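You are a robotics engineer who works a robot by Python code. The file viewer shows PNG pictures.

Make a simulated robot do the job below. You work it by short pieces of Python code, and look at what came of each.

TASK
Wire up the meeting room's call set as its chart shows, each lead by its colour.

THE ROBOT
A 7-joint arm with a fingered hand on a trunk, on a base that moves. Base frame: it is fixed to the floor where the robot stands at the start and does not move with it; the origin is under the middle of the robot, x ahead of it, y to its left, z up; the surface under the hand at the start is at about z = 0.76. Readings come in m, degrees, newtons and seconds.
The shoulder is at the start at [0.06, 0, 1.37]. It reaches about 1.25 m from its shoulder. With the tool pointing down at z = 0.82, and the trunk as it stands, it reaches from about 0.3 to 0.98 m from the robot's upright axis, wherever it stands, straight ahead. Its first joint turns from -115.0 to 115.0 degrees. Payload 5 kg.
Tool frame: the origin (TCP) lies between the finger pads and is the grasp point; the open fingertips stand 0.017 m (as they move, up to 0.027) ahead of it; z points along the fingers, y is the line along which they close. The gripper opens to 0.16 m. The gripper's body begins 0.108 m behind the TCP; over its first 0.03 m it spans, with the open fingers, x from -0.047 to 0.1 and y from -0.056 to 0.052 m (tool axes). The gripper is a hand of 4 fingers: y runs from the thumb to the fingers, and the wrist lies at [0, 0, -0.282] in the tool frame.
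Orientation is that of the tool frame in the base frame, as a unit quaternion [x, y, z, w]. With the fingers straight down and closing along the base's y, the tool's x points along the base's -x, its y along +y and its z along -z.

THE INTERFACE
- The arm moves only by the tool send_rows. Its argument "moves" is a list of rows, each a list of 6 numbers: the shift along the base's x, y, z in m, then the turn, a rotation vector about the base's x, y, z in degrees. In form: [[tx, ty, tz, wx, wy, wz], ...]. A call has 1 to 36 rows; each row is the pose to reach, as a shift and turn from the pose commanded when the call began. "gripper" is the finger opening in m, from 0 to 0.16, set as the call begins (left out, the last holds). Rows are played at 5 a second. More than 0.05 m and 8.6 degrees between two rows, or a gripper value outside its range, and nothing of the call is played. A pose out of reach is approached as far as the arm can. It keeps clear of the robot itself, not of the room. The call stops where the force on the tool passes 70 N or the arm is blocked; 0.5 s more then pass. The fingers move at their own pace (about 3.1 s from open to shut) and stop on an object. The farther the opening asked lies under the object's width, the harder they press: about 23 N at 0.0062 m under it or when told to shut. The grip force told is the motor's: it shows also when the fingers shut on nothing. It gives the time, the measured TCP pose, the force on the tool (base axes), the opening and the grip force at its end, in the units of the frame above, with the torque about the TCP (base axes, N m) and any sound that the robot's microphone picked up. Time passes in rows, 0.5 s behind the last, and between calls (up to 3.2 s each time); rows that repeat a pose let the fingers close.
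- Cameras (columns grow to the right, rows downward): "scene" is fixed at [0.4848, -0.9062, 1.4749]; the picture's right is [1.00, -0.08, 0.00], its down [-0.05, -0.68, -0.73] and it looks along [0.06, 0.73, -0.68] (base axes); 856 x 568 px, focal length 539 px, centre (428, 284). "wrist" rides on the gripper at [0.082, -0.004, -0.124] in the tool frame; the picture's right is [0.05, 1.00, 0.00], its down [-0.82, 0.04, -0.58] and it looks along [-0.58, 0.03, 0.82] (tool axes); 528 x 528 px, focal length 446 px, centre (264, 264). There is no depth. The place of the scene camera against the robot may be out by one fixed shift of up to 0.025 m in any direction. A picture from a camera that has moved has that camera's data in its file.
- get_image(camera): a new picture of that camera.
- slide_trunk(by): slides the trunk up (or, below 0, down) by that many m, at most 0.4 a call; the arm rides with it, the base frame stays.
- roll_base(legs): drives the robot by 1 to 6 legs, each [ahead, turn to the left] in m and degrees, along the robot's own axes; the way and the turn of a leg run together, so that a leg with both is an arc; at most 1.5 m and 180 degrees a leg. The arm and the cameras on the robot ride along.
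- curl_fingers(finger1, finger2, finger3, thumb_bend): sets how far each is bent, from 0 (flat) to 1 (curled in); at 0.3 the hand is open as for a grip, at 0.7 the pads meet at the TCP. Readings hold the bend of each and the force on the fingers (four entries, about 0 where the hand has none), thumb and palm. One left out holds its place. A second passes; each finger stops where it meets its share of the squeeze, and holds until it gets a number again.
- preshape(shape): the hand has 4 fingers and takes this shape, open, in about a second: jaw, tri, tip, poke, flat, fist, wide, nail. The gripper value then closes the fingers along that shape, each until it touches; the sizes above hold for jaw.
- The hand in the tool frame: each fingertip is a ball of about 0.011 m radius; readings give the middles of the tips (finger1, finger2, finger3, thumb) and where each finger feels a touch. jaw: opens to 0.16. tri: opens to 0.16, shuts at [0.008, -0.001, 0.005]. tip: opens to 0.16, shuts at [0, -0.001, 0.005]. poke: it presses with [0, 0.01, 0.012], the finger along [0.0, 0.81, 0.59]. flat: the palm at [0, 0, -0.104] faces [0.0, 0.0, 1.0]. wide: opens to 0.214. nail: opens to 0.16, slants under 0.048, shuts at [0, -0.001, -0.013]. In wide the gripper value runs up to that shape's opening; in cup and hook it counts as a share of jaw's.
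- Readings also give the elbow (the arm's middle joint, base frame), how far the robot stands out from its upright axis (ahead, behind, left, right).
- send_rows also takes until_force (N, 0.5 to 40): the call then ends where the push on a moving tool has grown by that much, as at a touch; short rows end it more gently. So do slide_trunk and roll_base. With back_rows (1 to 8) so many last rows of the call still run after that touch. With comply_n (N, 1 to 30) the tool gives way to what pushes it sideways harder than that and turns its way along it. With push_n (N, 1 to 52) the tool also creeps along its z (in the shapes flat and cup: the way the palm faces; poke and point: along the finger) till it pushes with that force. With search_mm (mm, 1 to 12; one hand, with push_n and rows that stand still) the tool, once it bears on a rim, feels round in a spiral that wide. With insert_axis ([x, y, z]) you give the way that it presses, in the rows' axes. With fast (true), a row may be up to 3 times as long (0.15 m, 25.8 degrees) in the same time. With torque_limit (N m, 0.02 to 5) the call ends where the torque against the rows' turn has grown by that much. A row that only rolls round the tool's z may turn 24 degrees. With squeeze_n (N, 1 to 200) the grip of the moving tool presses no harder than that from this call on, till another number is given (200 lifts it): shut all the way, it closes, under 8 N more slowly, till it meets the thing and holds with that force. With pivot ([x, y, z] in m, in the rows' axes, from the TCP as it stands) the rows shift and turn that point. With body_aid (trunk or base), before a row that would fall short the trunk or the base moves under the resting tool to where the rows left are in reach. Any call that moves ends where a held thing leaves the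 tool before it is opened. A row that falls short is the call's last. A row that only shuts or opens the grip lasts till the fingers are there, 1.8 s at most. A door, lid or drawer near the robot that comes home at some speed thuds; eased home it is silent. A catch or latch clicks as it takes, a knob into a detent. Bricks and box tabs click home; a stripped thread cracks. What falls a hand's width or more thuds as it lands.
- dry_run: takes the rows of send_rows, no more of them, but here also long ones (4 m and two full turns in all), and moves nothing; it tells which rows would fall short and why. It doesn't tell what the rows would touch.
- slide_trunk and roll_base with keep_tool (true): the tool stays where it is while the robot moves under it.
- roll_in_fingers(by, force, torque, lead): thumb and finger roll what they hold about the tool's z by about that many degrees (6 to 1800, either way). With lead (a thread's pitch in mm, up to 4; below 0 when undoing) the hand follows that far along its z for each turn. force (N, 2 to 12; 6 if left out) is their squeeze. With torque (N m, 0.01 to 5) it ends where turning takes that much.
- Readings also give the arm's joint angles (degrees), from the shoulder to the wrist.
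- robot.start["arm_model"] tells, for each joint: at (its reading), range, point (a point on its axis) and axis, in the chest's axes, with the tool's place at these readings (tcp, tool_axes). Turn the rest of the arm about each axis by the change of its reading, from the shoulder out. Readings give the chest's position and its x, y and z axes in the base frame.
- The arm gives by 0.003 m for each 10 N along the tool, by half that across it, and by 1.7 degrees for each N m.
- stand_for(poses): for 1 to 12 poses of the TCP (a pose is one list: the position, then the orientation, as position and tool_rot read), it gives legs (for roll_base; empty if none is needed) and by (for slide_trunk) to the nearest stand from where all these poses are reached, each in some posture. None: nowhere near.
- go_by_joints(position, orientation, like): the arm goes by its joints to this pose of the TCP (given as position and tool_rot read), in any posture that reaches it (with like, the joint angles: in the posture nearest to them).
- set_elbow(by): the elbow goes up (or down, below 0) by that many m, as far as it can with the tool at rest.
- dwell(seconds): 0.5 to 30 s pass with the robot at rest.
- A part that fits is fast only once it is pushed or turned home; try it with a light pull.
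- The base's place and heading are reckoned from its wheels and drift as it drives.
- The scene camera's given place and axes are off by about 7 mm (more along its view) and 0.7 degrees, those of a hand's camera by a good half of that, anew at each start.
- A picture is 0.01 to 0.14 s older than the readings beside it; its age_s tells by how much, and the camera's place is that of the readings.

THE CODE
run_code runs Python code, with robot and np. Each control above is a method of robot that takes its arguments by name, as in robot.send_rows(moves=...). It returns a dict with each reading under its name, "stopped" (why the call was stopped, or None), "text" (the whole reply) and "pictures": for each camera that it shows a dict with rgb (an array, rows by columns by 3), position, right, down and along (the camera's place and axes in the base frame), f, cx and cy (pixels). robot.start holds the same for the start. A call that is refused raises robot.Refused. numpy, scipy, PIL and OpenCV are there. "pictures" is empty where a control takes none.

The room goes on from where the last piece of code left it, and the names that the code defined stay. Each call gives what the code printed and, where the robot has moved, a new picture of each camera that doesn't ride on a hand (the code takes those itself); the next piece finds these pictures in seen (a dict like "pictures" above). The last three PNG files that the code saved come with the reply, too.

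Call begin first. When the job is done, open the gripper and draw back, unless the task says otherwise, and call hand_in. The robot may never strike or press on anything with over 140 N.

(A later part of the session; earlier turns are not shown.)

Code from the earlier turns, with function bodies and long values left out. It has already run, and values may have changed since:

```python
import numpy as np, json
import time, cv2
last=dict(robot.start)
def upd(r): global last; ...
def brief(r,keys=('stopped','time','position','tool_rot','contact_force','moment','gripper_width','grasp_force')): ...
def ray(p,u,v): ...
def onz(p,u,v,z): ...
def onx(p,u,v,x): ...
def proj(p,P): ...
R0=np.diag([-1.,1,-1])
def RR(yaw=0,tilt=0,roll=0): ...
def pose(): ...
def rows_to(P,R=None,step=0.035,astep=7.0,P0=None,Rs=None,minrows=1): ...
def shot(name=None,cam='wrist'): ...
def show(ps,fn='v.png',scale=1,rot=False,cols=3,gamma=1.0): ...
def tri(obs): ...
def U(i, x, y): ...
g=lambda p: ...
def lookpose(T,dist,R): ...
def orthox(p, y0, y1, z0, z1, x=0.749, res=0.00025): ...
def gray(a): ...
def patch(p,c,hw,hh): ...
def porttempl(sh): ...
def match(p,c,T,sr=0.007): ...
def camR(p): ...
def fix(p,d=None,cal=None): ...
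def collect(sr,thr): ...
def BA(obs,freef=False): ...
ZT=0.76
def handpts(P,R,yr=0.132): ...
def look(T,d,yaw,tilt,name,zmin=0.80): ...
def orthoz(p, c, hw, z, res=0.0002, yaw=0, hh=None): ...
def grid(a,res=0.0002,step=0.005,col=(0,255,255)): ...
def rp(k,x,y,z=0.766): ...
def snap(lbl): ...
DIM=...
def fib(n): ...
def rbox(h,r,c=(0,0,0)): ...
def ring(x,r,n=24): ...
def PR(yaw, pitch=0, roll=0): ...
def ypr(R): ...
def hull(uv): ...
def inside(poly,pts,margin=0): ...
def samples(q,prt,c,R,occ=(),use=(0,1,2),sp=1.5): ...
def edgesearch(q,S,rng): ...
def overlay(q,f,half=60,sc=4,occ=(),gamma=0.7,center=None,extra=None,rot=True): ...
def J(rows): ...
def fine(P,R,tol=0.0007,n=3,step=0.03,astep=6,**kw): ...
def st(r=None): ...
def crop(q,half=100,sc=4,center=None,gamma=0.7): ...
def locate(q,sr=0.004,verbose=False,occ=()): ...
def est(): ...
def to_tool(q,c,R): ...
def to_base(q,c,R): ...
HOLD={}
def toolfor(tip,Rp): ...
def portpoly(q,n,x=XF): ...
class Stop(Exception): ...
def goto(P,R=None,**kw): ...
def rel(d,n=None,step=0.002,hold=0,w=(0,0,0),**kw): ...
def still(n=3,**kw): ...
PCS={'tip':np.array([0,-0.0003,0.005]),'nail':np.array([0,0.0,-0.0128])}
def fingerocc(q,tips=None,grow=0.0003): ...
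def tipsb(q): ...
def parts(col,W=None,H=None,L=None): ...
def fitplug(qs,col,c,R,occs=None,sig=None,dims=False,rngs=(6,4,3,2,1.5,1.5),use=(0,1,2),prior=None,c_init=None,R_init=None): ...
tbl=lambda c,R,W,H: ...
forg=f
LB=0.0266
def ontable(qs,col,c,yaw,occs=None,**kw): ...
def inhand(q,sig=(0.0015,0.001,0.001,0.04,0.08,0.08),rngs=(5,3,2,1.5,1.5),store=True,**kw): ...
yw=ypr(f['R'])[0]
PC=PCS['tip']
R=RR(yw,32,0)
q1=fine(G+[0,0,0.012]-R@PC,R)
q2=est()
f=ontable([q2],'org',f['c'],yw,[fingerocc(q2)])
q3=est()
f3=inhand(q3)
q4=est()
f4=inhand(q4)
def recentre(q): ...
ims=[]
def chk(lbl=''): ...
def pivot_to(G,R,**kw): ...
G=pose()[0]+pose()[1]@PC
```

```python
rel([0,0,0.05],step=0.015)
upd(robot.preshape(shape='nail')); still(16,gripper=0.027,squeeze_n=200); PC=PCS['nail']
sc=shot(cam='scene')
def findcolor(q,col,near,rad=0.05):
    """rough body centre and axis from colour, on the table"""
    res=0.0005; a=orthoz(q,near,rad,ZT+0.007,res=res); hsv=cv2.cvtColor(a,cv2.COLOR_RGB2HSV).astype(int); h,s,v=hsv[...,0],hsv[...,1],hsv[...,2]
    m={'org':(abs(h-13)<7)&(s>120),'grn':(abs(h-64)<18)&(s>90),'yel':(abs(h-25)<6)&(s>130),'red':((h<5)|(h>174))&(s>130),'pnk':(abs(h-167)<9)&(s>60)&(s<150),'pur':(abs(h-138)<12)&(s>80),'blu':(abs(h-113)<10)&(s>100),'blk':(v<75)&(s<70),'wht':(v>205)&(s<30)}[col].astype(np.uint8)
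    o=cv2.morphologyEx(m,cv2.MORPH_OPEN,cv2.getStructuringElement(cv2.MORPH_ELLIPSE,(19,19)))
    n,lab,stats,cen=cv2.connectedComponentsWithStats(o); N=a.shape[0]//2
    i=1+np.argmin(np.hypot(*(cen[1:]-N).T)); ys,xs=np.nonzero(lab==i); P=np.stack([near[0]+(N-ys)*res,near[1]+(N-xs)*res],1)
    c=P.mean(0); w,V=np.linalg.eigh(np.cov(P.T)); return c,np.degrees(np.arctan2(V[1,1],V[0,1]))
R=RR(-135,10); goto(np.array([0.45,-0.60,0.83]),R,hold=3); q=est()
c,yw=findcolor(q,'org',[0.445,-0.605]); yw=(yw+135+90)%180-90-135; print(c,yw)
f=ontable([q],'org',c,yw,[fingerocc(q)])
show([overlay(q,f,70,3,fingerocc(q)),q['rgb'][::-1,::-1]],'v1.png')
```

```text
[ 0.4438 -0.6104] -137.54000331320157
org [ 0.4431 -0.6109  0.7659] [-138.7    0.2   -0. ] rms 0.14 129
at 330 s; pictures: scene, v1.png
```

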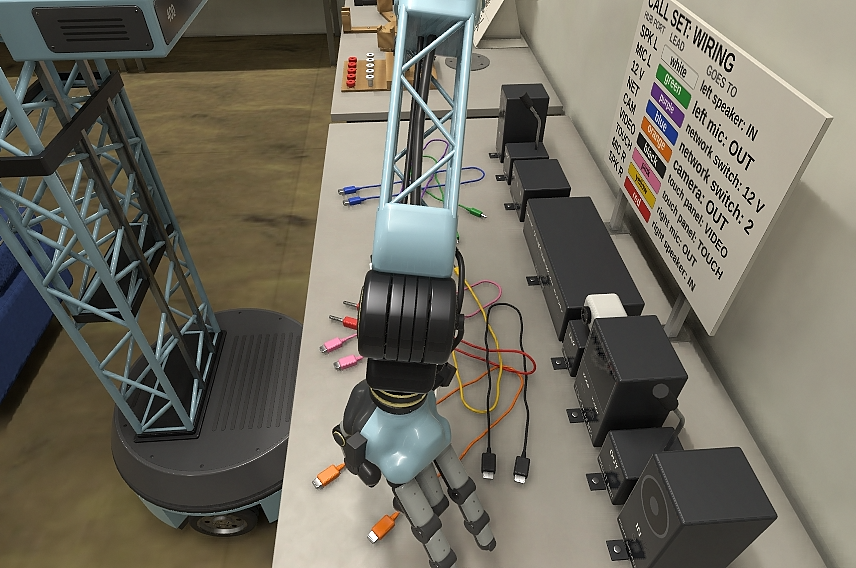

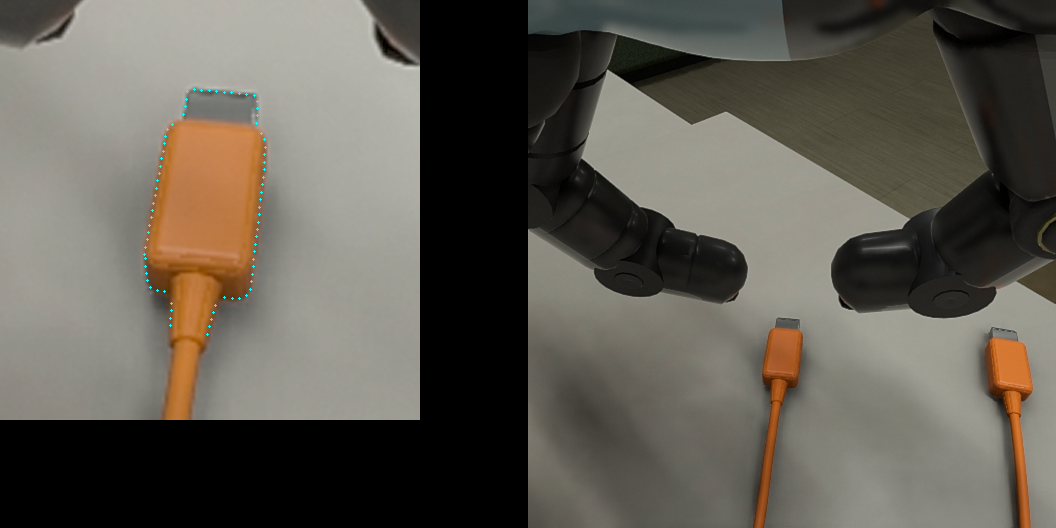

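```python
def approach(col,c,yw,tilt=22,roll=4,back=0.006,zc=0.0137,skew=0,side=0):
    R=RR(yw+skew,tilt,roll); G=np.array([c[0],c[1],0])+PR(yw)@[-back,side,0]; G[2]=ZT+zc
    q=fine(G+[0,0,0.014]-R@PC,R)
    f=ontable([q],col,c,yw,[fingerocc(q)]); yw=ypr(f['R'])[0]
    R=RR(yw+skew,tilt,roll); G=f['c']+PR(yw)@[-back,side,0]; G[2]=ZT+zc
    q=fine(G+[0,0,0.005]-R@PC,R,tol=0.0006)
    rel([0,0,-0.010],step=0.001,until_force=3); st(); q=est(); print('tip heights',np.round((tipsb(q)[:,2]-ZT)*1000,1))
    f=ontable([q],col,f['c'],yw,[fingerocc(q)])
    HOLD['col']=col; HOLD['c'],HOLD['R']=to_tool(q,f['c'],f['R'])
    print('balls in plug',np.round(1000*(tipsb(q)[[1,3]]-f['c'])@f['R'],1).tolist())
    return q,f
q2,f=approach('org',f['c'],-138.7); yw=ypr(f['R'])[0]
ims=[]
still(8,gripper=0.012,squeeze_n=200); st(); recentre(est()); chk('shut')
try:
    rel([0,0,0.010],step=0.003,hold=3); st(); chk('lift')
    G=pose()[0]+pose()[1]@PC
    still(8,gripper=0.0,squeeze_n=14); st(); chk('sq14')
    pivot_to(G+[0,0,0.01],RR(yw+15,22,4),step=0.01,astep=3,hold=2); st(); chk('turn15')
    pivot_to(G+[0.03,-0.01,0.01],RR(yw+45,22,4),step=0.01,astep=3,hold=2); st(); chk('turn45')
    pivot_to(G+[0,0,0.01],RR(yw,22,4),step=0.02,astep=6,hold=2); st(); chk('back')
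finally:
    show(ims,'v1.png',cols=3)
```

```text
org [ 0.4423 -0.6108  0.7658] [-138.6   -0.    -0. ] rms 0.13 137
t 340.1 pos [0.4442, -0.6105, 0.7623] F [-0.3, 0.3, 3.2] w 0.027 gf 0.1 ff [0.1, 0.0, 0.1, 0.0, 2.8, 0.0] tips [-0.0002, 0.0239, -0.0119] [0.0001, -0.0259, -0.0139] b [0.02, 0.68, 0.02, 0.54] | touch: [-, -, -, [0.0078, -0.028, -0.0019]] | stopped in row 8: the force on the tool changed by as much as was asked; the commanded pose now lies on the row's line, as far along as the tool got
tip heights [13.9 15.3 36.5 13.4]
org [ 0.4428 -0.6115  0.7655] [-138.7   -0.1    0. ] rms 0.14 135
balls in plug [[-5.5, 22.9, 9.9], [-6.5, -26.9, 7.9]]
t 342.8 pos [0.4436, -0.6116, 0.7628] F [0.28, -0.17, 1.94] w 0.0126 gf 1.7 ff [0.0, 1.9, 0.0, 0.0, 1.9, 0.0] tips [-0.0002, 0.0162, -0.0109] [0.0, -0.0204, -0.0139] b [0.07, 0.72, 0.06, 0.57] | touch: [-, [0.0002, 0.007, -0.0089], -, [0.0009, -0.0096, -0.0108]]
inhand tip [ 0.4248 -0.6245  0.7651] ypr [-139.4    0.1    0.8] rel hand [ -0.8 -21.5  -4.1] balls in plug [[-5.0, 17.6, 8.7], [-5.8, -19.1, 9.0]] rms 0.14 82
t 344.7 pos [0.4436, -0.6097, 0.7722] F [-0.05, -0.23, -0.15] w 0.0129 gf 2.4 ff [0.1, 1.3, 0.1, 0.0, 1.4, 0.1] tips [-0.0002, 0.0162, -0.0109] [-0.0003, -0.0211, -0.0138] b [0.05, 0.72, 0.05, 0.57] | touch: [-, [0.0014, 0.0065, -0.0098], -, [0.0006, -0.0102, -0.0109]]
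inhand tip [ 0.4254 -0.624   0.7749] ypr [-139.     0.4    0.7] rel hand [ -0.5 -21.4  -3.9] balls in plug [[-5.0, 17.6, 8.9], [-5.7, -19.8, 9.2]] rms 0.11 85
t 346.7 pos [0.4429, -0.6111, 0.7738] F [0.53, -0.23, 0.5] w 0.0103 gf 13.6 ff [2.1, 9.9, 0.0, 0.0, 10.8, 0.0] tips [0.0004, 0.0138, -0.012] [-0.0007, -0.0194, -0.0143] b [0.22, 0.73, 0.19, 0.57] | touch: [[0.0348, 0.1006, 0.0102], [0.0012, 0.0075, -0.0085], -, [0.0017, -0.0102, -0.0113]]
inhand tip [ 0.4247 -0.6243  0.7757] ypr [-139.     0.6    0.5] rel hand [ -0.5 -21.1  -4.3] balls in plug [[-6.1, 15.4, 9.8], [-5.6, -17.9, 10.0]] rms 0.14 69
t 348.5 pos [0.4457, -0.6093, 0.7797] F [0.07, -0.07, -0.12] w 0.0102 gf 14.1 ff [0.0, 9.9, 0.0, 0.0, 10.6, 0.1] tips [0.0004, 0.0138, -0.012] [-0.0007, -0.0194, -0.0143] b [0.27, 0.73, 0.19, 0.57] | touch: [-, [0.0003, 0.0069, -0.0094], -, [0.0015, -0.0093, -0.0097]]
inhand tip [ 0.431  -0.6269  0.7836] ypr [-124.7    0.8   -2.3] rel hand [ -0.9 -21.1  -6.1] balls in plug [[-5.7, 15.3, 9.9], [-5.0, -18.0, 9.1]] rms 0.18 70
t 351.2 pos [0.4767, -0.6207, 0.782] F [0.57, 0.16, -0.38] w 0.0102 gf 13.5 ff [0.0, 9.6, 0.0, 0.1, 10.5, 0.1] tips [0.0004, 0.0138, -0.012] [-0.0007, -0.0194, -0.0143] b [0.27, 0.73, 0.19, 0.57] | touch: [-, [0.0004, 0.0068, -0.009], -, [0.0022, -0.0098, -0.0098]]
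inhand tip [ 0.472  -0.643   0.7853] ypr [-94.7   0.9  -1.4] rel hand [ -1.  -21.2  -5.7] balls in plug [[-5.5, 15.5, 10.0], [-4.8, -17.8, 9.4]] rms 0.18 69
t 353.5 pos [0.4445, -0.6096, 0.7825] F [-0.1, 0.23, -0.23] w 0.0087 gf 14.2 ff [0.0, 10.2, 0.1, 0.0, 10.3, 0.0] tips [0.0006, 0.0152, -0.0112] [-0.0007, -0.0194, -0.0143] b [0.27, 0.73, 0.18, 0.58] | touch: [-, [0.002, 0.0068, -0.0079], -, [0.0018, -0.0095, -0.007]]
inhand tip [ 0.4255 -0.6224  0.7855] ypr [-140.1    0.1   -3. ] rel hand [ -1.6 -21.7  -7.7] balls in plug [[-5.1, 16.6, 9.9], [-4.1, -18.2, 9.0]] rms 0.19 73
at 354 s; pictures: scene, v1.png
```

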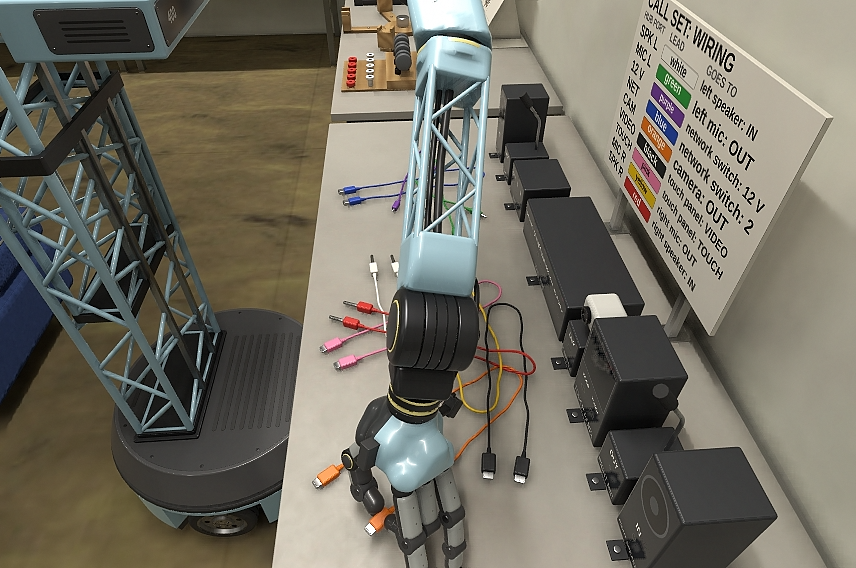

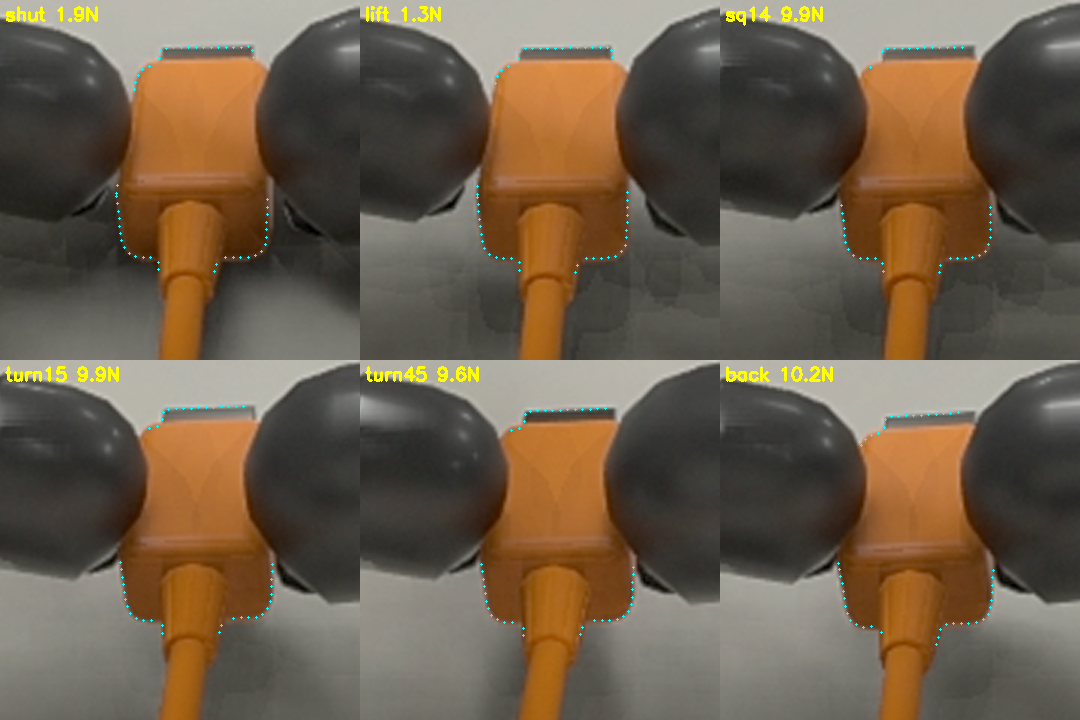

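```python
upd(robot.curl_fingers(finger1=0,finger3=0)); st(); upd(robot.dwell(seconds=1.5)); st(); print(last['fingertips'])
ims=[]; q,f=chk('curl0')
rel([0,0,-0.022],step=0.002,until_force=2); st()
still(5,gripper=0.03); st()
rel([0,0,0.02],step=0.005,hold=2)
q=est(); c,yw=findcolor(q,'org',f['c'][:2]); yw=(yw+135+90)%180-90-135
f=ontable([q],'org',c,yw,[fingerocc(q)]); yw=ypr(f['R'])[0]
still(3,gripper=0.025,squeeze_n=200)
q2,f=approach('org',f['c'],yw,tilt=26,roll=0.5,back=0.009)
for i in range(3):
    rel([0,0,-0.002],n=2,hold=2); st(); q=est(); print(np.round((tipsb(q)[:,2]-ZT)*1000,1),last['fingertips'][0])
    if last['finger forces'][4]>1.5 or last['contact_force'][2]>12: break
show(ims+[q['rgb'][::-1,::-1]],'v1.png')
```

```text
t 354.5 pos [0.4447, -0.6098, 0.7825] F [0.16, 0.04, -0.43] w 0.1215 gf 11.2 ff [0.0, 10.4, 0.1, 0.0, 11.0, 0.1] tips [0.0001, 0.0142, -0.0111] [-0.0007, -0.0194, -0.0143] b [0.11, 0.73, 0.14, 0.58] | touch: [-, [0.0023, 0.0072, -0.0079], -, [0.0021, -0.0098, -0.0086]]
t 356.0 pos [0.4447, -0.6098, 0.7825] F [-0.12, -0.04, -0.06] w 0.1248 gf 10.6 ff [0.0, 10.4, 0.1, 0.0, 10.9, 0.1] tips [0.0001, 0.0142, -0.0111] [-0.0007, -0.0194, -0.0143] b [0.08, 0.73, 0.12, 0.58] | touch: [-, [0.0026, 0.007, -0.0085], -, [0.0017, -0.0106, -0.0083]]
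[[0.0301, 0.118, -0.0092], [0.0001, 0.0142, -0.0111], [-0.0297, 0.1119, -0.0041], [-0.0007, -0.0194, -0.0143]]
inhand tip [ 0.4257 -0.6226  0.7856] ypr [-139.9    0.3   -2.9] rel hand [ -1.5 -21.6  -7.6] balls in plug [[-4.6, 15.6, 9.9], [-4.2, -18.2, 9.0]] rms 0.18 71
t 358.9 pos [0.4446, -0.6107, 0.7638] F [0.1, 0.0, 1.8] w 0.1251 gf 11.9 ff [0.3, 11.7, 0.0, 0.1, 12.1, 0.0] tips [0.0001, 0.0142, -0.0111] [-0.0007, -0.0194, -0.0143] b [0.08, 0.73, 0.12, 0.58] | touch: [-, [0.0011, 0.0074, -0.008], -, [0.0022, -0.01, -0.0092]] | stopped in row 11: the force on the tool changed by as much as was asked; the commanded pose now lies on the row's line, as far along as the tool got
t 361.0 pos [0.4445, -0.6107, 0.7635] F [0.04, 0.15, 0.5] w 0.0305 gf 0.0 ff [0.0, 0.0, 0.1, 0.0, 0.0, 0.1] tips [0.0003, 0.0252, -0.0117] [-0.0001, -0.0277, -0.0146] b [0.02, 0.68, 0.02, 0.52] | 
org [ 0.4421 -0.609   0.7656] [-139.4    0.1    0.1] rms 0.13 139
org [ 0.443  -0.6087  0.7662] [-139.5   -0.     0.1] rms 0.17 125
t 373.0 pos [0.4456, -0.6061, 0.7679] F [-0.3, 0.1, 3.5] w 0.0251 gf 0.0 ff [3.6, 0.0, 0.1, 0.1, 0.0, 0.0] tips [0.0003, 0.023, -0.0116] [-0.0005, -0.0248, -0.014] b [0.02, 0.7, 0.01, 0.54] | touch: [[0.0338, 0.1234, -0.0052], -, -, -] | stopped in row 3: the force on the tool changed by as much as was asked; the commanded pose now lies on the row's line, as far along as the tool got
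tip heights [ 8.6 18.4 36.2 20.1]
org [ 0.443  -0.6095  0.7658] [-139.2   -0.1    0. ] rms 0.13 121
balls in plug [[-9.7, 22.7, 12.5], [-10.3, -25.1, 14.3]]
t 374.3 pos [0.4453, -0.6052, 0.7665] F [-1.15, 1.08, 5.02] w 0.0251 gf 0.0 ff [5.4, 0.0, 0.0, 0.1, 0.0, 0.1] tips [0.0003, 0.023, -0.0116] [-0.0005, -0.0248, -0.014] b [0.02, 0.7, 0.01, 0.54] | touch: [[0.0337, 0.1227, -0.0061], -, -, -]
[ 8.9 17.9 36.3 19.4] [0.0293, 0.1225, -0.013]
t 375.6 pos [0.4457, -0.6045, 0.764] F [-0.58, -0.05, 1.02] w 0.0251 gf 0.1 ff [0.0, 0.1, 0.1, 0.0, 0.1, 0.1] tips [0.0003, 0.023, -0.0116] [-0.0005, -0.0248, -0.014] b [0.0, 0.7, 0.01, 0.54] | 
[10.8 14.  30.4 16.4] [0.0295, 0.1323, -0.022]
t 376.9 pos [0.4466, -0.6061, 0.7624] F [1.14, -0.64, 4.13] w 0.0251 gf 0.0 ff [4.8, 0.1, 0.1, 0.0, 0.1, 0.0] tips [0.0003, 0.023, -0.0116] [-0.0005, -0.0248, -0.014] b [0.0, 0.7, 0.01, 0.54] | touch: [[0.0337, 0.1282, -0.0099], -, -, -]
[ 8.2 13.2 31.5 14.7] [0.0302, 0.1279, -0.018]
at 377 s; pictures: scene, v1.png
```

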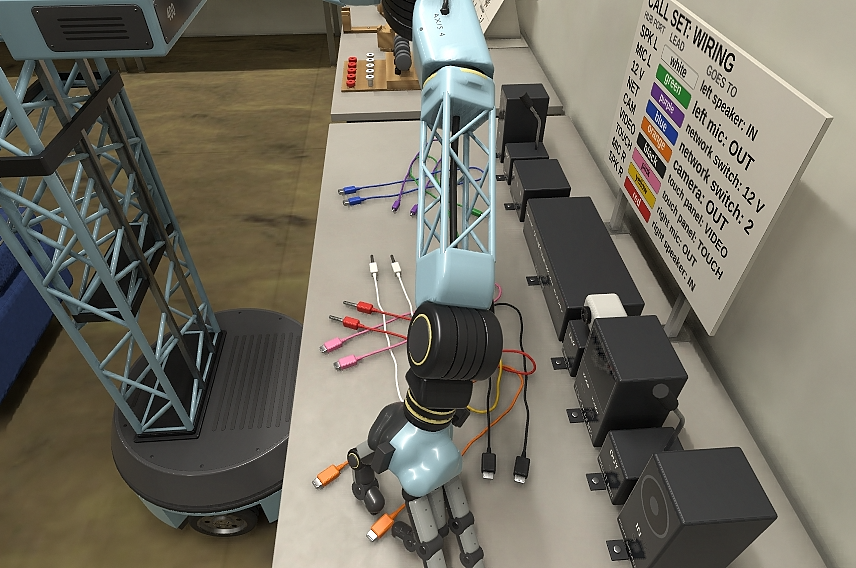

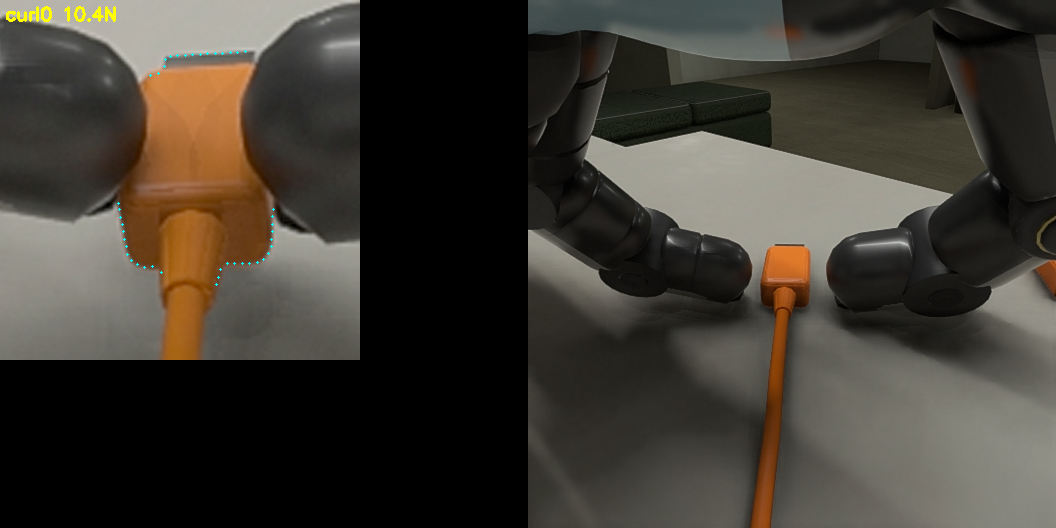

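```python
def seatdown(maxn=8):
    for i in range(maxn):
        q=est(); h=(tipsb(q)[:,2]-ZT)*1000; ff=last['finger forces']
        if ff[4]>1.5 or last['contact_force'][2]>14: break
        rel([0,0,-min(0.003,max(0.001,(h[3]-13.3)/1000))],n=2,hold=2)
    print('heights',h.round(1),ff,last['contact_force']); return q
q2=seatdown(); f=ontable([q2],'org',f['c'],yw,[fingerocc(q2)]); HOLD['c'],HOLD['R']=to_tool(q2,f['c'],f['R'])
ims=[]
still(8,gripper=0.0115,squeeze_n=200); st(); recentre(est()); chk('shut')
try:
    rel([0,0,0.022],step=0.003,hold=3); st(); chk('lift')
    G=pose()[0]+pose()[1]@PC
    still(8,gripper=0.0,squeeze_n=14); st(); chk('sq14')
    pivot_to(G+[0,0,0.0],RR(yw+15,26,0.5),step=0.01,astep=3,hold=2); st(); chk('turn15')
    pivot_to(G+[0.03,-0.01,0.0],RR(yw+70,26,0.5),step=0.01,astep=3,hold=2); st(); chk('turn70')
    pivot_to(G+[0,0,0.0],RR(yw,26,0.5),step=0.02,astep=6,hold=2); st(); chk('back')
finally:
    show(ims,'v1.png',cols=3)
```

```text
heights [ 8.3 12.3 31.8 14.3] [7.9, 0.0, 0.0, 0.1, 4.3, 0.1] [1.2, -0.6, 11.5]
org [ 0.4427 -0.6093  0.7661] [-139.5    0.    -0.1] rms 0.16 120
t 381.7 pos [0.4465, -0.6061, 0.7611] F [-0.24, 0.63, 11.98] w 0.0134 gf 6.4 ff [8.6, 5.9, 0.0, 0.0, 6.9, 0.0] tips [0.0, 0.0165, -0.0121] [0.0, -0.0185, -0.0146] b [0.0, 0.72, 0.27, 0.57] | touch: [[0.0338, 0.127, -0.0099], [0.0006, 0.0076, -0.0119], -, [0.0027, -0.011, -0.0112]]
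inhand tip [ 0.4247 -0.6235  0.7658] ypr [-139.2   -0.     1.7] rel hand [  0.5 -25.6  -0.2] balls in plug [[-11.0, 17.6, 6.2], [-12.4, -17.4, 8.3]] rms 0.19 58
t 384.0 pos [0.4453, -0.6056, 0.7796] F [0.47, -0.18, 1.19] w 0.0123 gf 3.2 ff [1.0, 3.2, 0.0, 0.0, 3.0, 0.1] tips [0.0002, 0.0172, -0.011] [0.001, -0.0203, -0.0133] b [0.15, 0.72, 0.16, 0.57] | touch: [[0.0347, 0.1092, 0.0052], [0.0, 0.0077, -0.011], -, [0.0013, -0.0088, -0.0126]]
inhand tip [ 0.4245 -0.6229  0.7836] ypr [-139.4   -0.2    0.9] rel hand [  0.2 -26.2   0.7] balls in plug [[-10.3, 18.2, 5.5], [-12.1, -19.2, 7.6]] rms 0.18 68
t 386.0 pos [0.4457, -0.6058, 0.7809] F [0.63, -0.44, 2.29] w 0.0109 gf 14.2 ff [3.1, 11.4, 0.0, 0.1, 11.0, 0.0] tips [-0.0001, 0.0148, -0.0125] [0.0001, -0.0193, -0.0137] b [0.18, 0.72, 0.26, 0.58] | touch: [[0.0348, 0.1063, 0.0073], [-0.001, 0.0083, -0.011], -, [0.0015, -0.009, -0.0117]]
inhand tip [ 0.424  -0.6234  0.7846] ypr [-139.6    0.3    2.5] rel hand [ -0.  -25.6   1.6] balls in plug [[-11.3, 16.2, 7.1], [-12.0, -17.9, 9.1]] rms 0.16 55
goto None pos [ 0.4457 -0.6082  0.7792] err 0.0018 1.66 F [-2.9, -4.7, 6.9]
t 387.7 pos [0.4457, -0.6082, 0.7792] F [-2.14, -4.05, 6.78] w 0.0109 gf 14.0 ff [6.9, 11.5, 0.1, 0.1, 10.9, 0.0] tips [-0.0001, 0.0148, -0.0125] [0.0001, -0.0193, -0.0137] b [0.19, 0.72, 0.26, 0.58] | touch: [[0.0335, 0.1039, 0.007], [-0.0005, 0.0084, -0.0109], -, [0.0013, -0.0085, -0.011]]
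inhand tip [ 0.4279 -0.6311  0.7829] ypr [-126.     1.1    3. ] rel hand [ -0.2 -25.3   1.8] balls in plug [[-11.8, 16.2, 7.5], [-12.4, -17.9, 9.6]] rms 0.16 56
t 392.2 pos [0.4824, -0.6165, 0.781] F [1.49, -4.28, 7.73] w 0.0107 gf 13.8 ff [6.8, 11.4, 0.0, 0.0, 10.5, 0.0] tips [-0.0001, 0.0148, -0.0125] [0.0001, -0.0193, -0.0137] b [0.2, 0.72, 0.27, 0.58] | touch: [[0.0336, 0.1027, 0.0079], [0.0011, 0.0074, -0.0113], -, [0.0007, -0.009, -0.011]]
inhand tip [ 0.4923 -0.6445  0.7844] ypr [-69.5   0.4   3.1] rel hand [ -0.5 -25.6   2.4] balls in plug [[-11.9, 16.4, 7.5], [-12.3, -17.6, 10.1]] rms 0.17 56
goto None pos [ 0.447  -0.6031  0.7795] err 0.003 1.68 F [2.2, 2.6, 7.3]
t 395.3 pos [0.447, -0.6031, 0.7795] F [1.82, 2.21, 6.86] w 0.0101 gf 13.7 ff [7.8, 10.9, 0.0, 0.0, 9.9, 0.0] tips [-0.0001, 0.0148, -0.0125] [0.0003, -0.0184, -0.0137] b [0.18, 0.73, 0.27, 0.58] | touch: [[0.0338, 0.106, 0.0056], [0.0006, 0.0067, -0.0105], -, [0.0018, -0.0104, -0.0095]]
inhand tip [ 0.4244 -0.6215  0.7819] ypr [-138.     0.2    3.6] rel hand [ -0.2 -25.3   3.1] balls in plug [[-12.0, 16.7, 8.3], [-12.8, -16.4, 11.0]] rms 0.18 55
at 395 s; pictures: scene, v1.png
```

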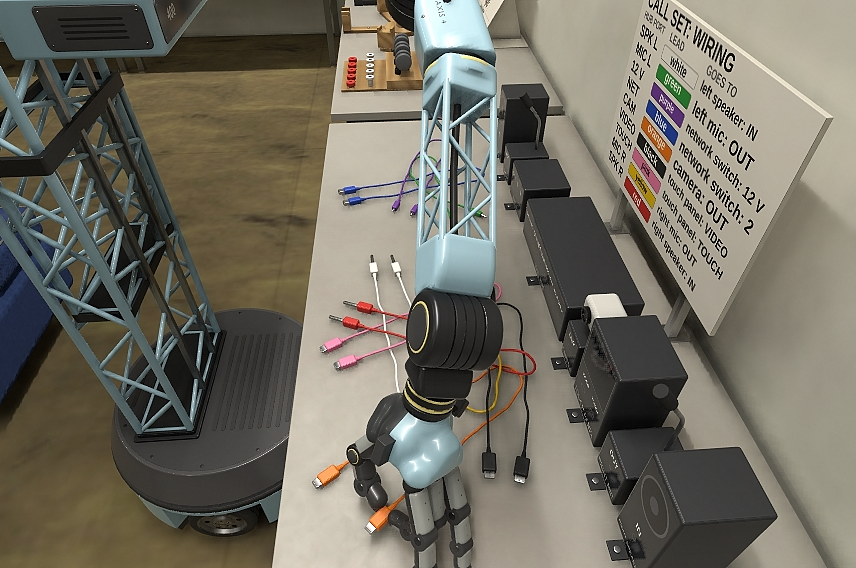

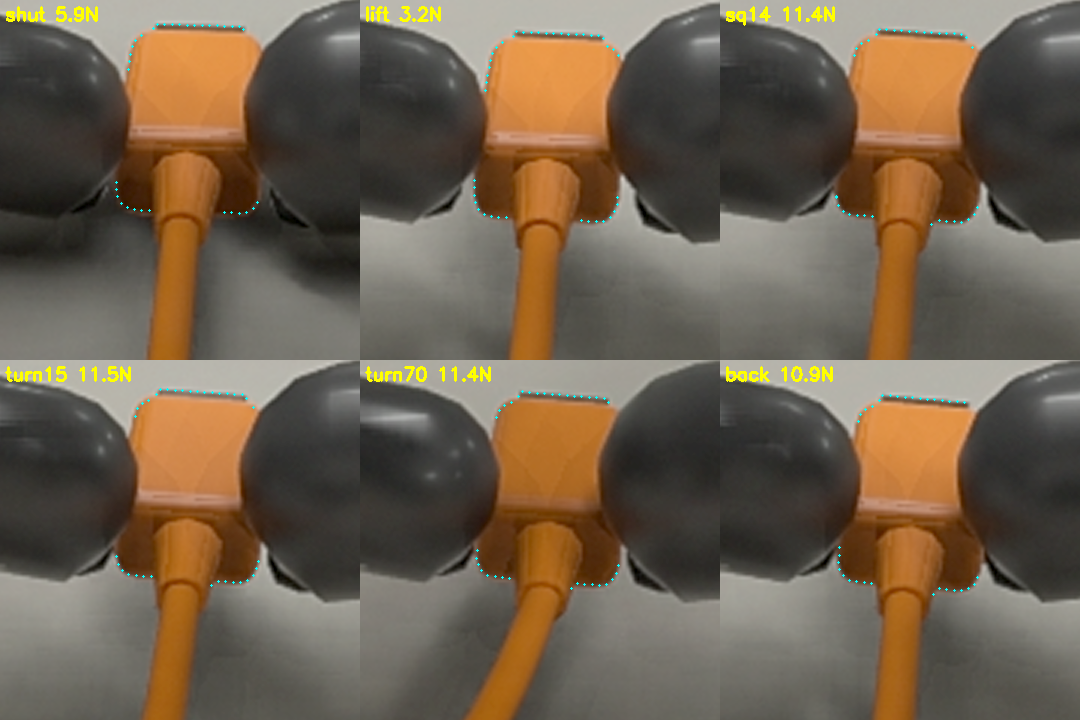

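```python
upd(robot.curl_fingers(finger1=0,finger3=0)); upd(robot.dwell(seconds=1.5))
q=est(); f=inhand(q)
rel([0,0,-(f['c'][2]-ZT-0.0055-0.002)],step=0.002,hold=2); st()
still(5,gripper=0.03); st()
rel([0,0,0.04],step=0.008,hold=2)
ims=[]
def hs(l): 
    q=est(); a=crop(q,200,1,center=(275,260),gamma=0.6); cv2.putText(a,l,(5,20),0,0.6,(255,255,0),2); ims.append(a); print(l,last['fingertips'],last['bend'],last['gripper_width'])
hs('nail30')
upd(robot.curl_fingers(finger2=0.64,thumb_bend=0.64)); hs('curl64')
upd(robot.dwell(seconds=2)); hs('curl64+2')
upd(robot.curl_fingers(finger2=0.68,thumb_bend=0.68)); upd(robot.dwell(seconds=1)); hs('curl68')
still(1,gripper=0.012); hs('nail12')
still(5); hs('nail12+')
show(ims,'v1.png',cols=3)
```

```text
inhand tip [ 0.4224 -0.6222  0.7788] ypr [-138.6    0.6    2.2] rel hand [ -0.2 -25.2   3. ] balls in plug [[-12.4, 16.7, 8.5], [-13.2, -16.4, 11.2]] rms 0.15 56
t 399.7 pos [0.4445, -0.6031, 0.7669] F [-2.84, 2.72, 6.91] w 0.1295 gf 12.4 ff [6.8, 9.5, 0.0, 0.0, 8.3, 0.0] tips [0.0006, 0.0156, -0.0112] [-0.0001, -0.0179, -0.0154] b [0.02, 0.72, 0.01, 0.58] | touch: [[0.034, 0.1234, -0.006], [0.0002, 0.0083, -0.0112], -, [0.0009, -0.0091, -0.0105]]
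t 402.2 pos [0.4472, -0.6061, 0.7681] F [-1.44, 1.37, 6.3] w 0.0301 gf 0.1 ff [5.3, 0.0, 0.0, 0.0, 0.0, 0.0] tips [0.0007, 0.0258, -0.0127] [0.0002, -0.028, -0.0141] b [0.05, 0.67, 0.01, 0.53] | touch: [[0.0335, 0.1225, -0.0065], -, -, -]
nail30 [[0.0308, 0.1244, -0.0151], [0.0007, 0.0258, -0.0127], [-0.0306, 0.1254, -0.0149], [0.0002, -0.028, -0.0141]] [0.01, 0.67, 0.01, 0.53] 0.0301
curl64 [[0.0308, 0.1244, -0.0151], [0.0, 0.0178, -0.0074], [-0.0306, 0.1254, -0.0149], [0.0003, -0.0143, -0.0078]] [0.01, 0.71, 0.01, 0.64] 0.1271
curl64+2 [[0.0308, 0.1244, -0.0151], [-0.0006, 0.0171, 0.0016], [-0.0306, 0.1254, -0.0149], [0.0, -0.0201, 0.0003]] [0.01, 0.68, 0.01, 0.64] 0.1341
curl68 [[0.0308, 0.1244, -0.0151], [0.0004, 0.0143, 0.0062], [-0.0306, 0.1254, -0.0149], [-0.0002, -0.0174, 0.0034]] [0.01, 0.68, 0.01, 0.68] 0.1314
nail12 [[0.0295, 0.1221, -0.012], [0.0005, 0.015, -0.0116], [-0.0301, 0.1222, -0.012], [-0.0001, -0.0206, -0.0133]] [0.03, 0.72, 0.03, 0.57] 0.0121
nail12+ [[0.0295, 0.1221, -0.012], [-0.0001, 0.0164, -0.0121], [-0.0301, 0.1182, -0.01], [-0.0008, -0.0196, -0.0134]] [0.03, 0.72, 0.06, 0.58] 0.0116
at 413 s; pictures: scene, v1.png
```

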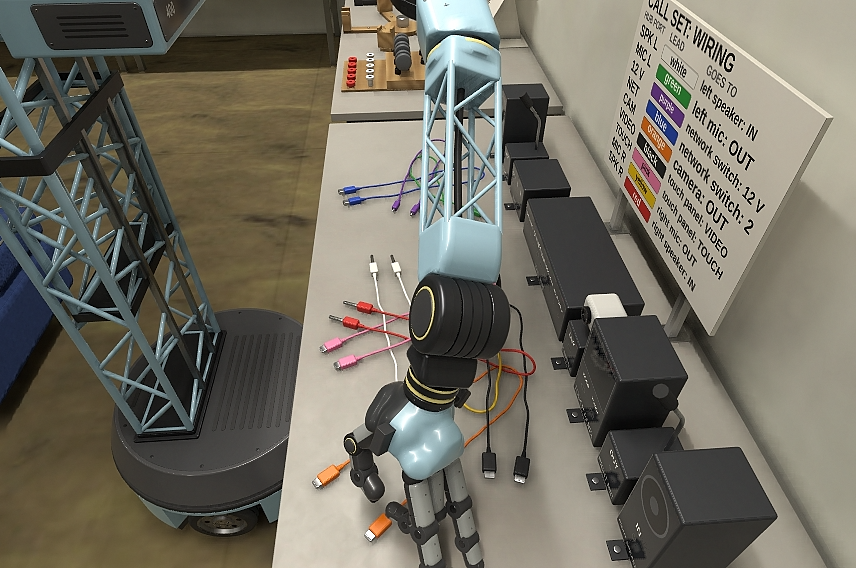

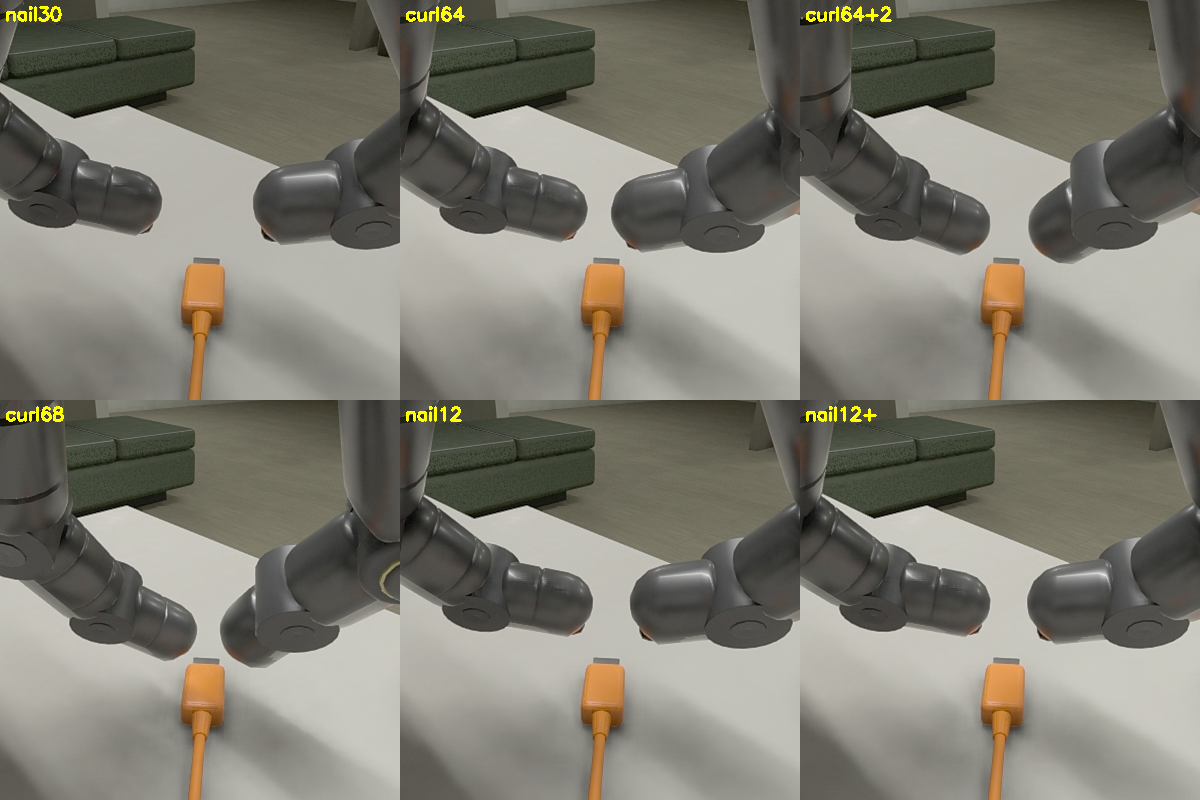

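```python
def steep(b2,bt):
    upd(robot.curl_fingers(finger1=0,finger3=0,finger2=b2,thumb_bend=bt))
    for i in range(5):
        upd(robot.dwell(seconds=2))
        if last['fingertips'][1][2]>0.0052 and last['fingertips'][3][2]>0.0033: break
    print('steep',last['fingertips'][1],last['fingertips'][3],last['bend'])
steep(0.635,0.635); PC=PCS['tip']
q=est(); c,yw=findcolor(q,'org',f['c'][:2]); yw=(yw+135+90)%180-90-135
f=ontable([q],'org',c,yw,[fingerocc(q)]); yw=ypr(f['R'])[0]
q2,f=approach('org',f['c'],yw,tilt=32,roll=0,back=0.009,zc=0.0157)
ims=[overlay(q2,f,60,3,fingerocc(q2))]
upd(robot.curl_fingers(finger2=0.72,thumb_bend=0.72)); st(); upd(robot.dwell(seconds=1)); st()
recentre(est()); chk('curl')
show(ims,'v1.png')
```

```text
steep [0.0001, 0.0244, 0.0063] [-0.0006, -0.0271, 0.004] [0.07, 0.63, 0.0, 0.63]
org [ 0.4395 -0.6085  0.766 ] [-138.3    0.     0.1] rms 0.16 128
org [ 0.4403 -0.6074  0.7656] [-138.5   -0.2    0.1] rms 0.15 112
t 430.5 pos [0.4488, -0.5987, 0.7801] F [1.1, -0.5, 2.5] w 0.1311 gf 2.0 ff [0.9, 0.0, 0.1, 0.0, 1.9, 0.0] tips [0.0001, 0.0244, 0.0063] [0.0004, -0.0272, 0.0044] b [0.08, 0.63, 0.0, 0.64] | touch: [[0.0349, 0.1159, 0.0004], -, -, [0.0083, -0.0294, 0.0188]] | stopped in row 8: the force on the tool changed by as much as was asked; the commanded pose now lies on the row's line, as far along as the tool got
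tip heights [ 9.6 14.7 51.  16.5]
org [ 0.44   -0.6086  0.7661] [-138.6   -0.1    0.1] rms 0.18 107
balls in plug [[-9.9, 23.5, 8.6], [-10.8, -28.0, 10.5]]
t 431.4 pos [0.4489, -0.5988, 0.7806] F [0.85, 0.0, 3.21] w 0.1237 gf 3.2 ff [1.1, 2.1, 0.0, 0.0, 3.9, 0.0] tips [0.0006, 0.0166, 0.0058] [0.0001, -0.0203, 0.0051] b [0.09, 0.67, 0.0, 0.67] | touch: [[0.0348, 0.1142, 0.0019], [0.0024, 0.007, 0.0086], -, [0.0047, -0.0163, 0.0144]]
t 432.4 pos [0.4489, -0.5989, 0.7806] F [1.0, -0.31, 3.63] w 0.1237 gf 3.8 ff [1.1, 2.1, 0.0, 0.1, 3.9, 0.1] tips [0.0006, 0.0166, 0.0058] [0.0001, -0.0203, 0.0051] b [0.09, 0.67, 0.0, 0.67] | touch: [[0.0354, 0.1149, 0.0018], [0.0017, 0.0075, 0.0092], -, [0.0053, -0.0162, 0.0141]]
inhand tip [ 0.422  -0.6222  0.766 ] ypr [-137.6   -0.1    1.1] rel hand [  0.7 -32.3   1.8] balls in plug [[-10.5, 18.4, 9.0], [-10.8, -18.4, 10.8]] rms 0.21 65
at 432 s; pictures: scene, v1.png
```

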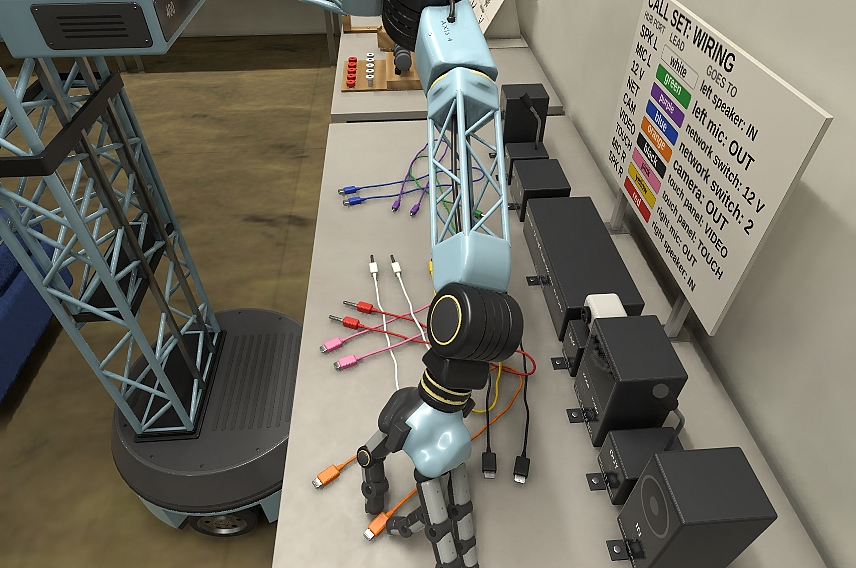

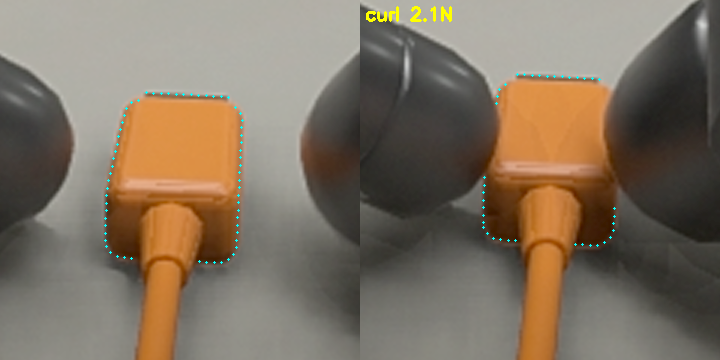

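```python
upd(robot.send_rows(moves=J([[0,0,0.002*i,0,0,0] for i in range(1,7)]+[[0,0,0.012,0,0,0]]*3),gripper=0.009,squeeze_n=10)); st()
q=est(); show([crop(q,120,3,center=(275,250))],'v1.png')
```

```text
t 434.7 pos [0.4474, -0.599, 0.7904] F [0.01, -0.25, -0.18] w 0.0146 gf 0.0 ff [0.0, 0.1, 0.0, 0.0, 0.0, 0.1] tips [-0.0001, 0.0149, -0.0118] [0.0, -0.0235, -0.0147] b [0.04, 0.73, 0.01, 0.55] |
at 435 s; pictures: scene, v1.png
```

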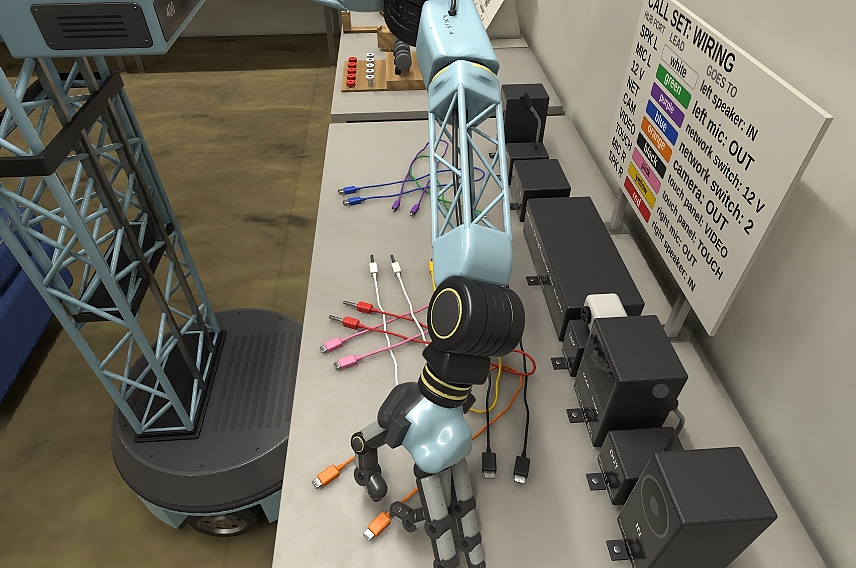

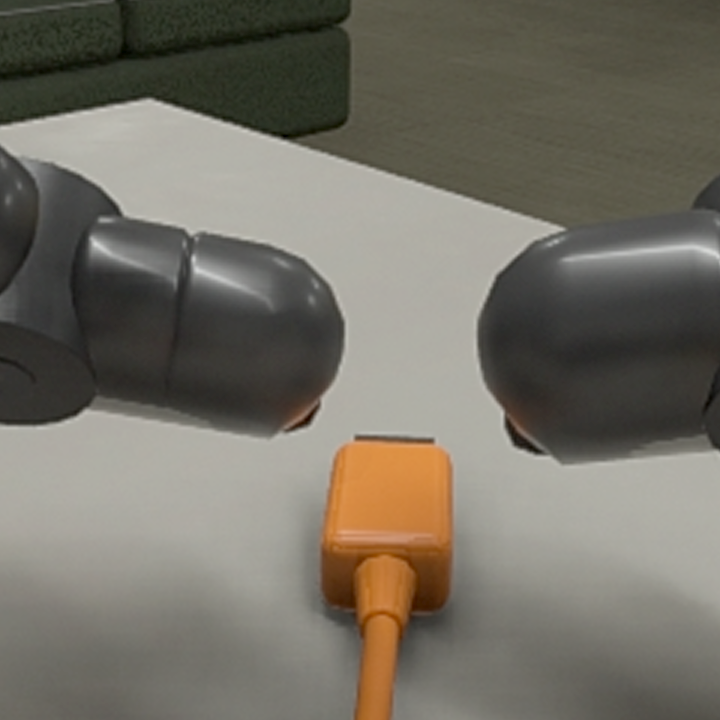

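```python
PC=PCS['nail']
rel([0,0,0.02],step=0.008); still(4,gripper=0.025,squeeze_n=200)
q=est(); c,yw=findcolor(q,'org',f['c'][:2]); yw=(yw+135+90)%180-90-135
f=ontable([q],'org',c,yw,[fingerocc(q)]); yw=ypr(f['R'])[0]
q2,f=approach('org',f['c'],yw,tilt=15,roll=1.5,back=0.006,zc=0.0128)
def seatdown(maxn=8,ft=3.0):
    for i in range(maxn):
        q=est(); h=(tipsb(q)[:,2]-ZT)*1000; ff=last['finger forces']
        if ff[4]+ff[1]>ft or last['contact_force'][2]>14: break
        rel([0,0,-min(0.003,max(0.001,(h[3]-13.3)/1000))],n=2,hold=2)
    print('heights',h.round(1),ff,last['contact_force']); return q
q2=seatdown(); f=ontable([q2],'org',f['c'],yw,[fingerocc(q2)]); HOLD['c'],HOLD['R']=to_tool(q2,f['c'],f['R'])
ims=[]
still(10,gripper=0.0,squeeze_n=14); st(); recentre(est()); chk('shut')
try:
    upd(robot.curl_fingers(finger1=0,finger3=0)); upd(robot.dwell(seconds=1)); st(); chk('curl')
    rel([0,0,0.03],step=0.004,hold=3); st(); chk('lift')
    G=pose()[0]+pose()[1]@PC
    pivot_to(G+[0.03,-0.01,0.0],RR(yw+70,15,1.5),step=0.01,astep=3,hold=2); st(); chk('turn70')
    pivot_to(G+[0,0,0.0],RR(yw,15,1.5),step=0.02,astep=6,hold=2); st(); chk('back')
    pivot_to(G+[0.03,-0.01,0.0],RR(yw+70,15,1.5),step=0.01,astep=2,hold=2); st(); chk('turn70')
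finally:
    show(ims,'v1.png',cols=3)
```

```text
org [ 0.4387 -0.6072  0.7661] [-137.6   -0.1    0. ] rms 0.2 115
org [ 0.438  -0.6063  0.7656] [-137.6   -0.1   -0.1] rms 0.13 147
t 447.3 pos [0.4415, -0.6017, 0.7595] F [-0.7, 0.0, 1.8] w 0.0252 gf 0.0 ff [0.0, 0.0, 0.1, 0.0, 1.7, 0.0] tips [-0.0004, 0.0224, -0.0125] [-0.0003, -0.0252, -0.0138] b [0.01, 0.69, 0.01, 0.54] | touch: [-, -, -, [0.0081, -0.0161, -0.0025]] | stopped in row 9: the force on the tool changed by as much as was asked; the commanded pose now lies on the row's line, as far along as the tool got
tip heights [ 9.3 12.6 25.9 12.6]
org [ 0.4389 -0.6068  0.7653] [-137.6    0.     0.1] rms 0.15 145
balls in plug [[-7.9, 20.4, 7.3], [-8.3, -27.2, 7.3]]
heights [ 9.  12.4 25.6 12.3] [0.2, 0.0, 0.0, 0.0, 5.1, 0.1] [-0.4, 0.5, 5.1]
org [ 0.4387 -0.607   0.7651] [-137.6   -0.2    0.1] rms 0.16 144
t 451.7 pos [0.4419, -0.6047, 0.7597] F [0.99, -0.71, 4.38] w 0.0126 gf 14.0 ff [3.5, 10.5, 1.0, 0.1, 10.5, 0.0] tips [-0.0001, 0.015, -0.0131] [-0.0003, -0.0204, -0.0141] b [0.05, 0.73, 0.23, 0.56] | touch: [[0.0333, 0.1209, -0.003], [0.0002, 0.0069, -0.0133], [-0.0286, 0.0994, 0.0117], [-0.0006, -0.0095, -0.0134]]
inhand tip [ 0.4206 -0.6213  0.7663] ypr [-137.8    0.3    0.5] rel hand [ -0.1 -14.7  -2.2] balls in plug [[-8.6, 16.9, 7.1], [-8.6, -18.5, 6.8]] rms 0.15 80
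t 453.7 pos [0.4424, -0.6033, 0.7591] F [0.03, -1.15, 3.3] w 0.1333 gf 12.6 ff [0.4, 12.2, 0.0, 0.1, 13.9, 0.0] tips [-0.0001, 0.015, -0.0131] [0.0, -0.02, -0.0157] b [0.0, 0.73, 0.05, 0.57] | touch: [[0.0336, 0.1252, -0.0061], [-0.0004, 0.0067, -0.0142], -, [0.0018, -0.0106, -0.0124]]
inhand tip [ 0.4197 -0.6201  0.7662] ypr [-137.9    0.6   -1.6] rel hand [ -0.3 -14.4  -3.3] balls in plug [[-8.6, 16.7, 7.0], [-9.1, -18.4, 7.5]] rms 0.14 82
t 456.0 pos [0.4414, -0.6025, 0.7869] F [-0.07, 0.01, -0.29] w 0.1332 gf 11.7 ff [0.0, 11.4, 0.0, 0.0, 11.3, 0.0] tips [-0.0001, 0.015, -0.0131] [-0.0002, -0.0203, -0.0156] b [0.01, 0.73, 0.05, 0.57] | touch: [-, [-0.0005, 0.0068, -0.0128], -, [0.0, -0.0091, -0.0137]]
inhand tip [ 0.42   -0.6197  0.7937] ypr [-137.8    0.4    0.7] rel hand [ -0.2 -14.8  -0.9] balls in plug [[-8.6, 17.0, 6.5], [-9.0, -18.4, 8.4]] rms 0.18 82
t 461.3 pos [0.4739, -0.6135, 0.7873] F [0.13, 0.24, -0.44] w 0.1332 gf 11.3 ff [0.1, 11.3, 0.1, 0.1, 11.2, 0.1] tips [-0.0001, 0.015, -0.0131] [-0.0002, -0.0203, -0.0156] b [0.01, 0.73, 0.05, 0.57] | touch: [-, [-0.0001, 0.0075, -0.0133], -, [-0.0003, -0.0096, -0.0129]]
inhand tip [ 0.4828 -0.6399  0.794 ] ypr [-67.8   0.3   1. ] rel hand [ -0.4 -14.6  -0.3] balls in plug [[-8.8, 17.0, 6.4], [-9.1, -18.3, 8.8]] rms 0.17 81
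t 464.5 pos [0.4419, -0.602, 0.788] F [-0.22, -0.16, 0.22] w 0.1332 gf 10.9 ff [0.0, 11.2, 0.0, 0.1, 11.1, 0.1] tips [-0.0001, 0.015, -0.0131] [-0.0002, -0.0203, -0.0156] b [0.01, 0.73, 0.05, 0.57] | touch: [-, [0.0005, 0.0064, -0.014], -, [0.0007, -0.0098, -0.0134]]
inhand tip [ 0.4199 -0.6191  0.7943] ypr [-138.     0.4    1.5] rel hand [ -0.3 -14.6  -0.3] balls in plug [[-8.7, 17.0, 6.4], [-9.0, -18.3, 8.7]] rms 0.16 81
t 472.8 pos [0.4745, -0.6114, 0.7872] F [0.18, 0.09, 0.18] w 0.1332 gf 11.1 ff [0.0, 11.2, 0.0, 0.1, 11.1, 0.0] tips [-0.0001, 0.015, -0.0131] [-0.0002, -0.0203, -0.0156] b [0.01, 0.73, 0.05, 0.57] | touch: [-, [-0.0001, 0.0073, -0.0123], -, [-0.0006, -0.0103, -0.0131]]
inhand tip [ 0.4837 -0.6381  0.7939] ypr [-68.2   0.4   2.1] rel hand [ -0.4 -14.6   0.3] balls in plug [[-8.7, 17.1, 6.4], [-9.0, -18.2, 9.1]] rms 0.17 81
at 473 s; pictures: scene, v1.png
```

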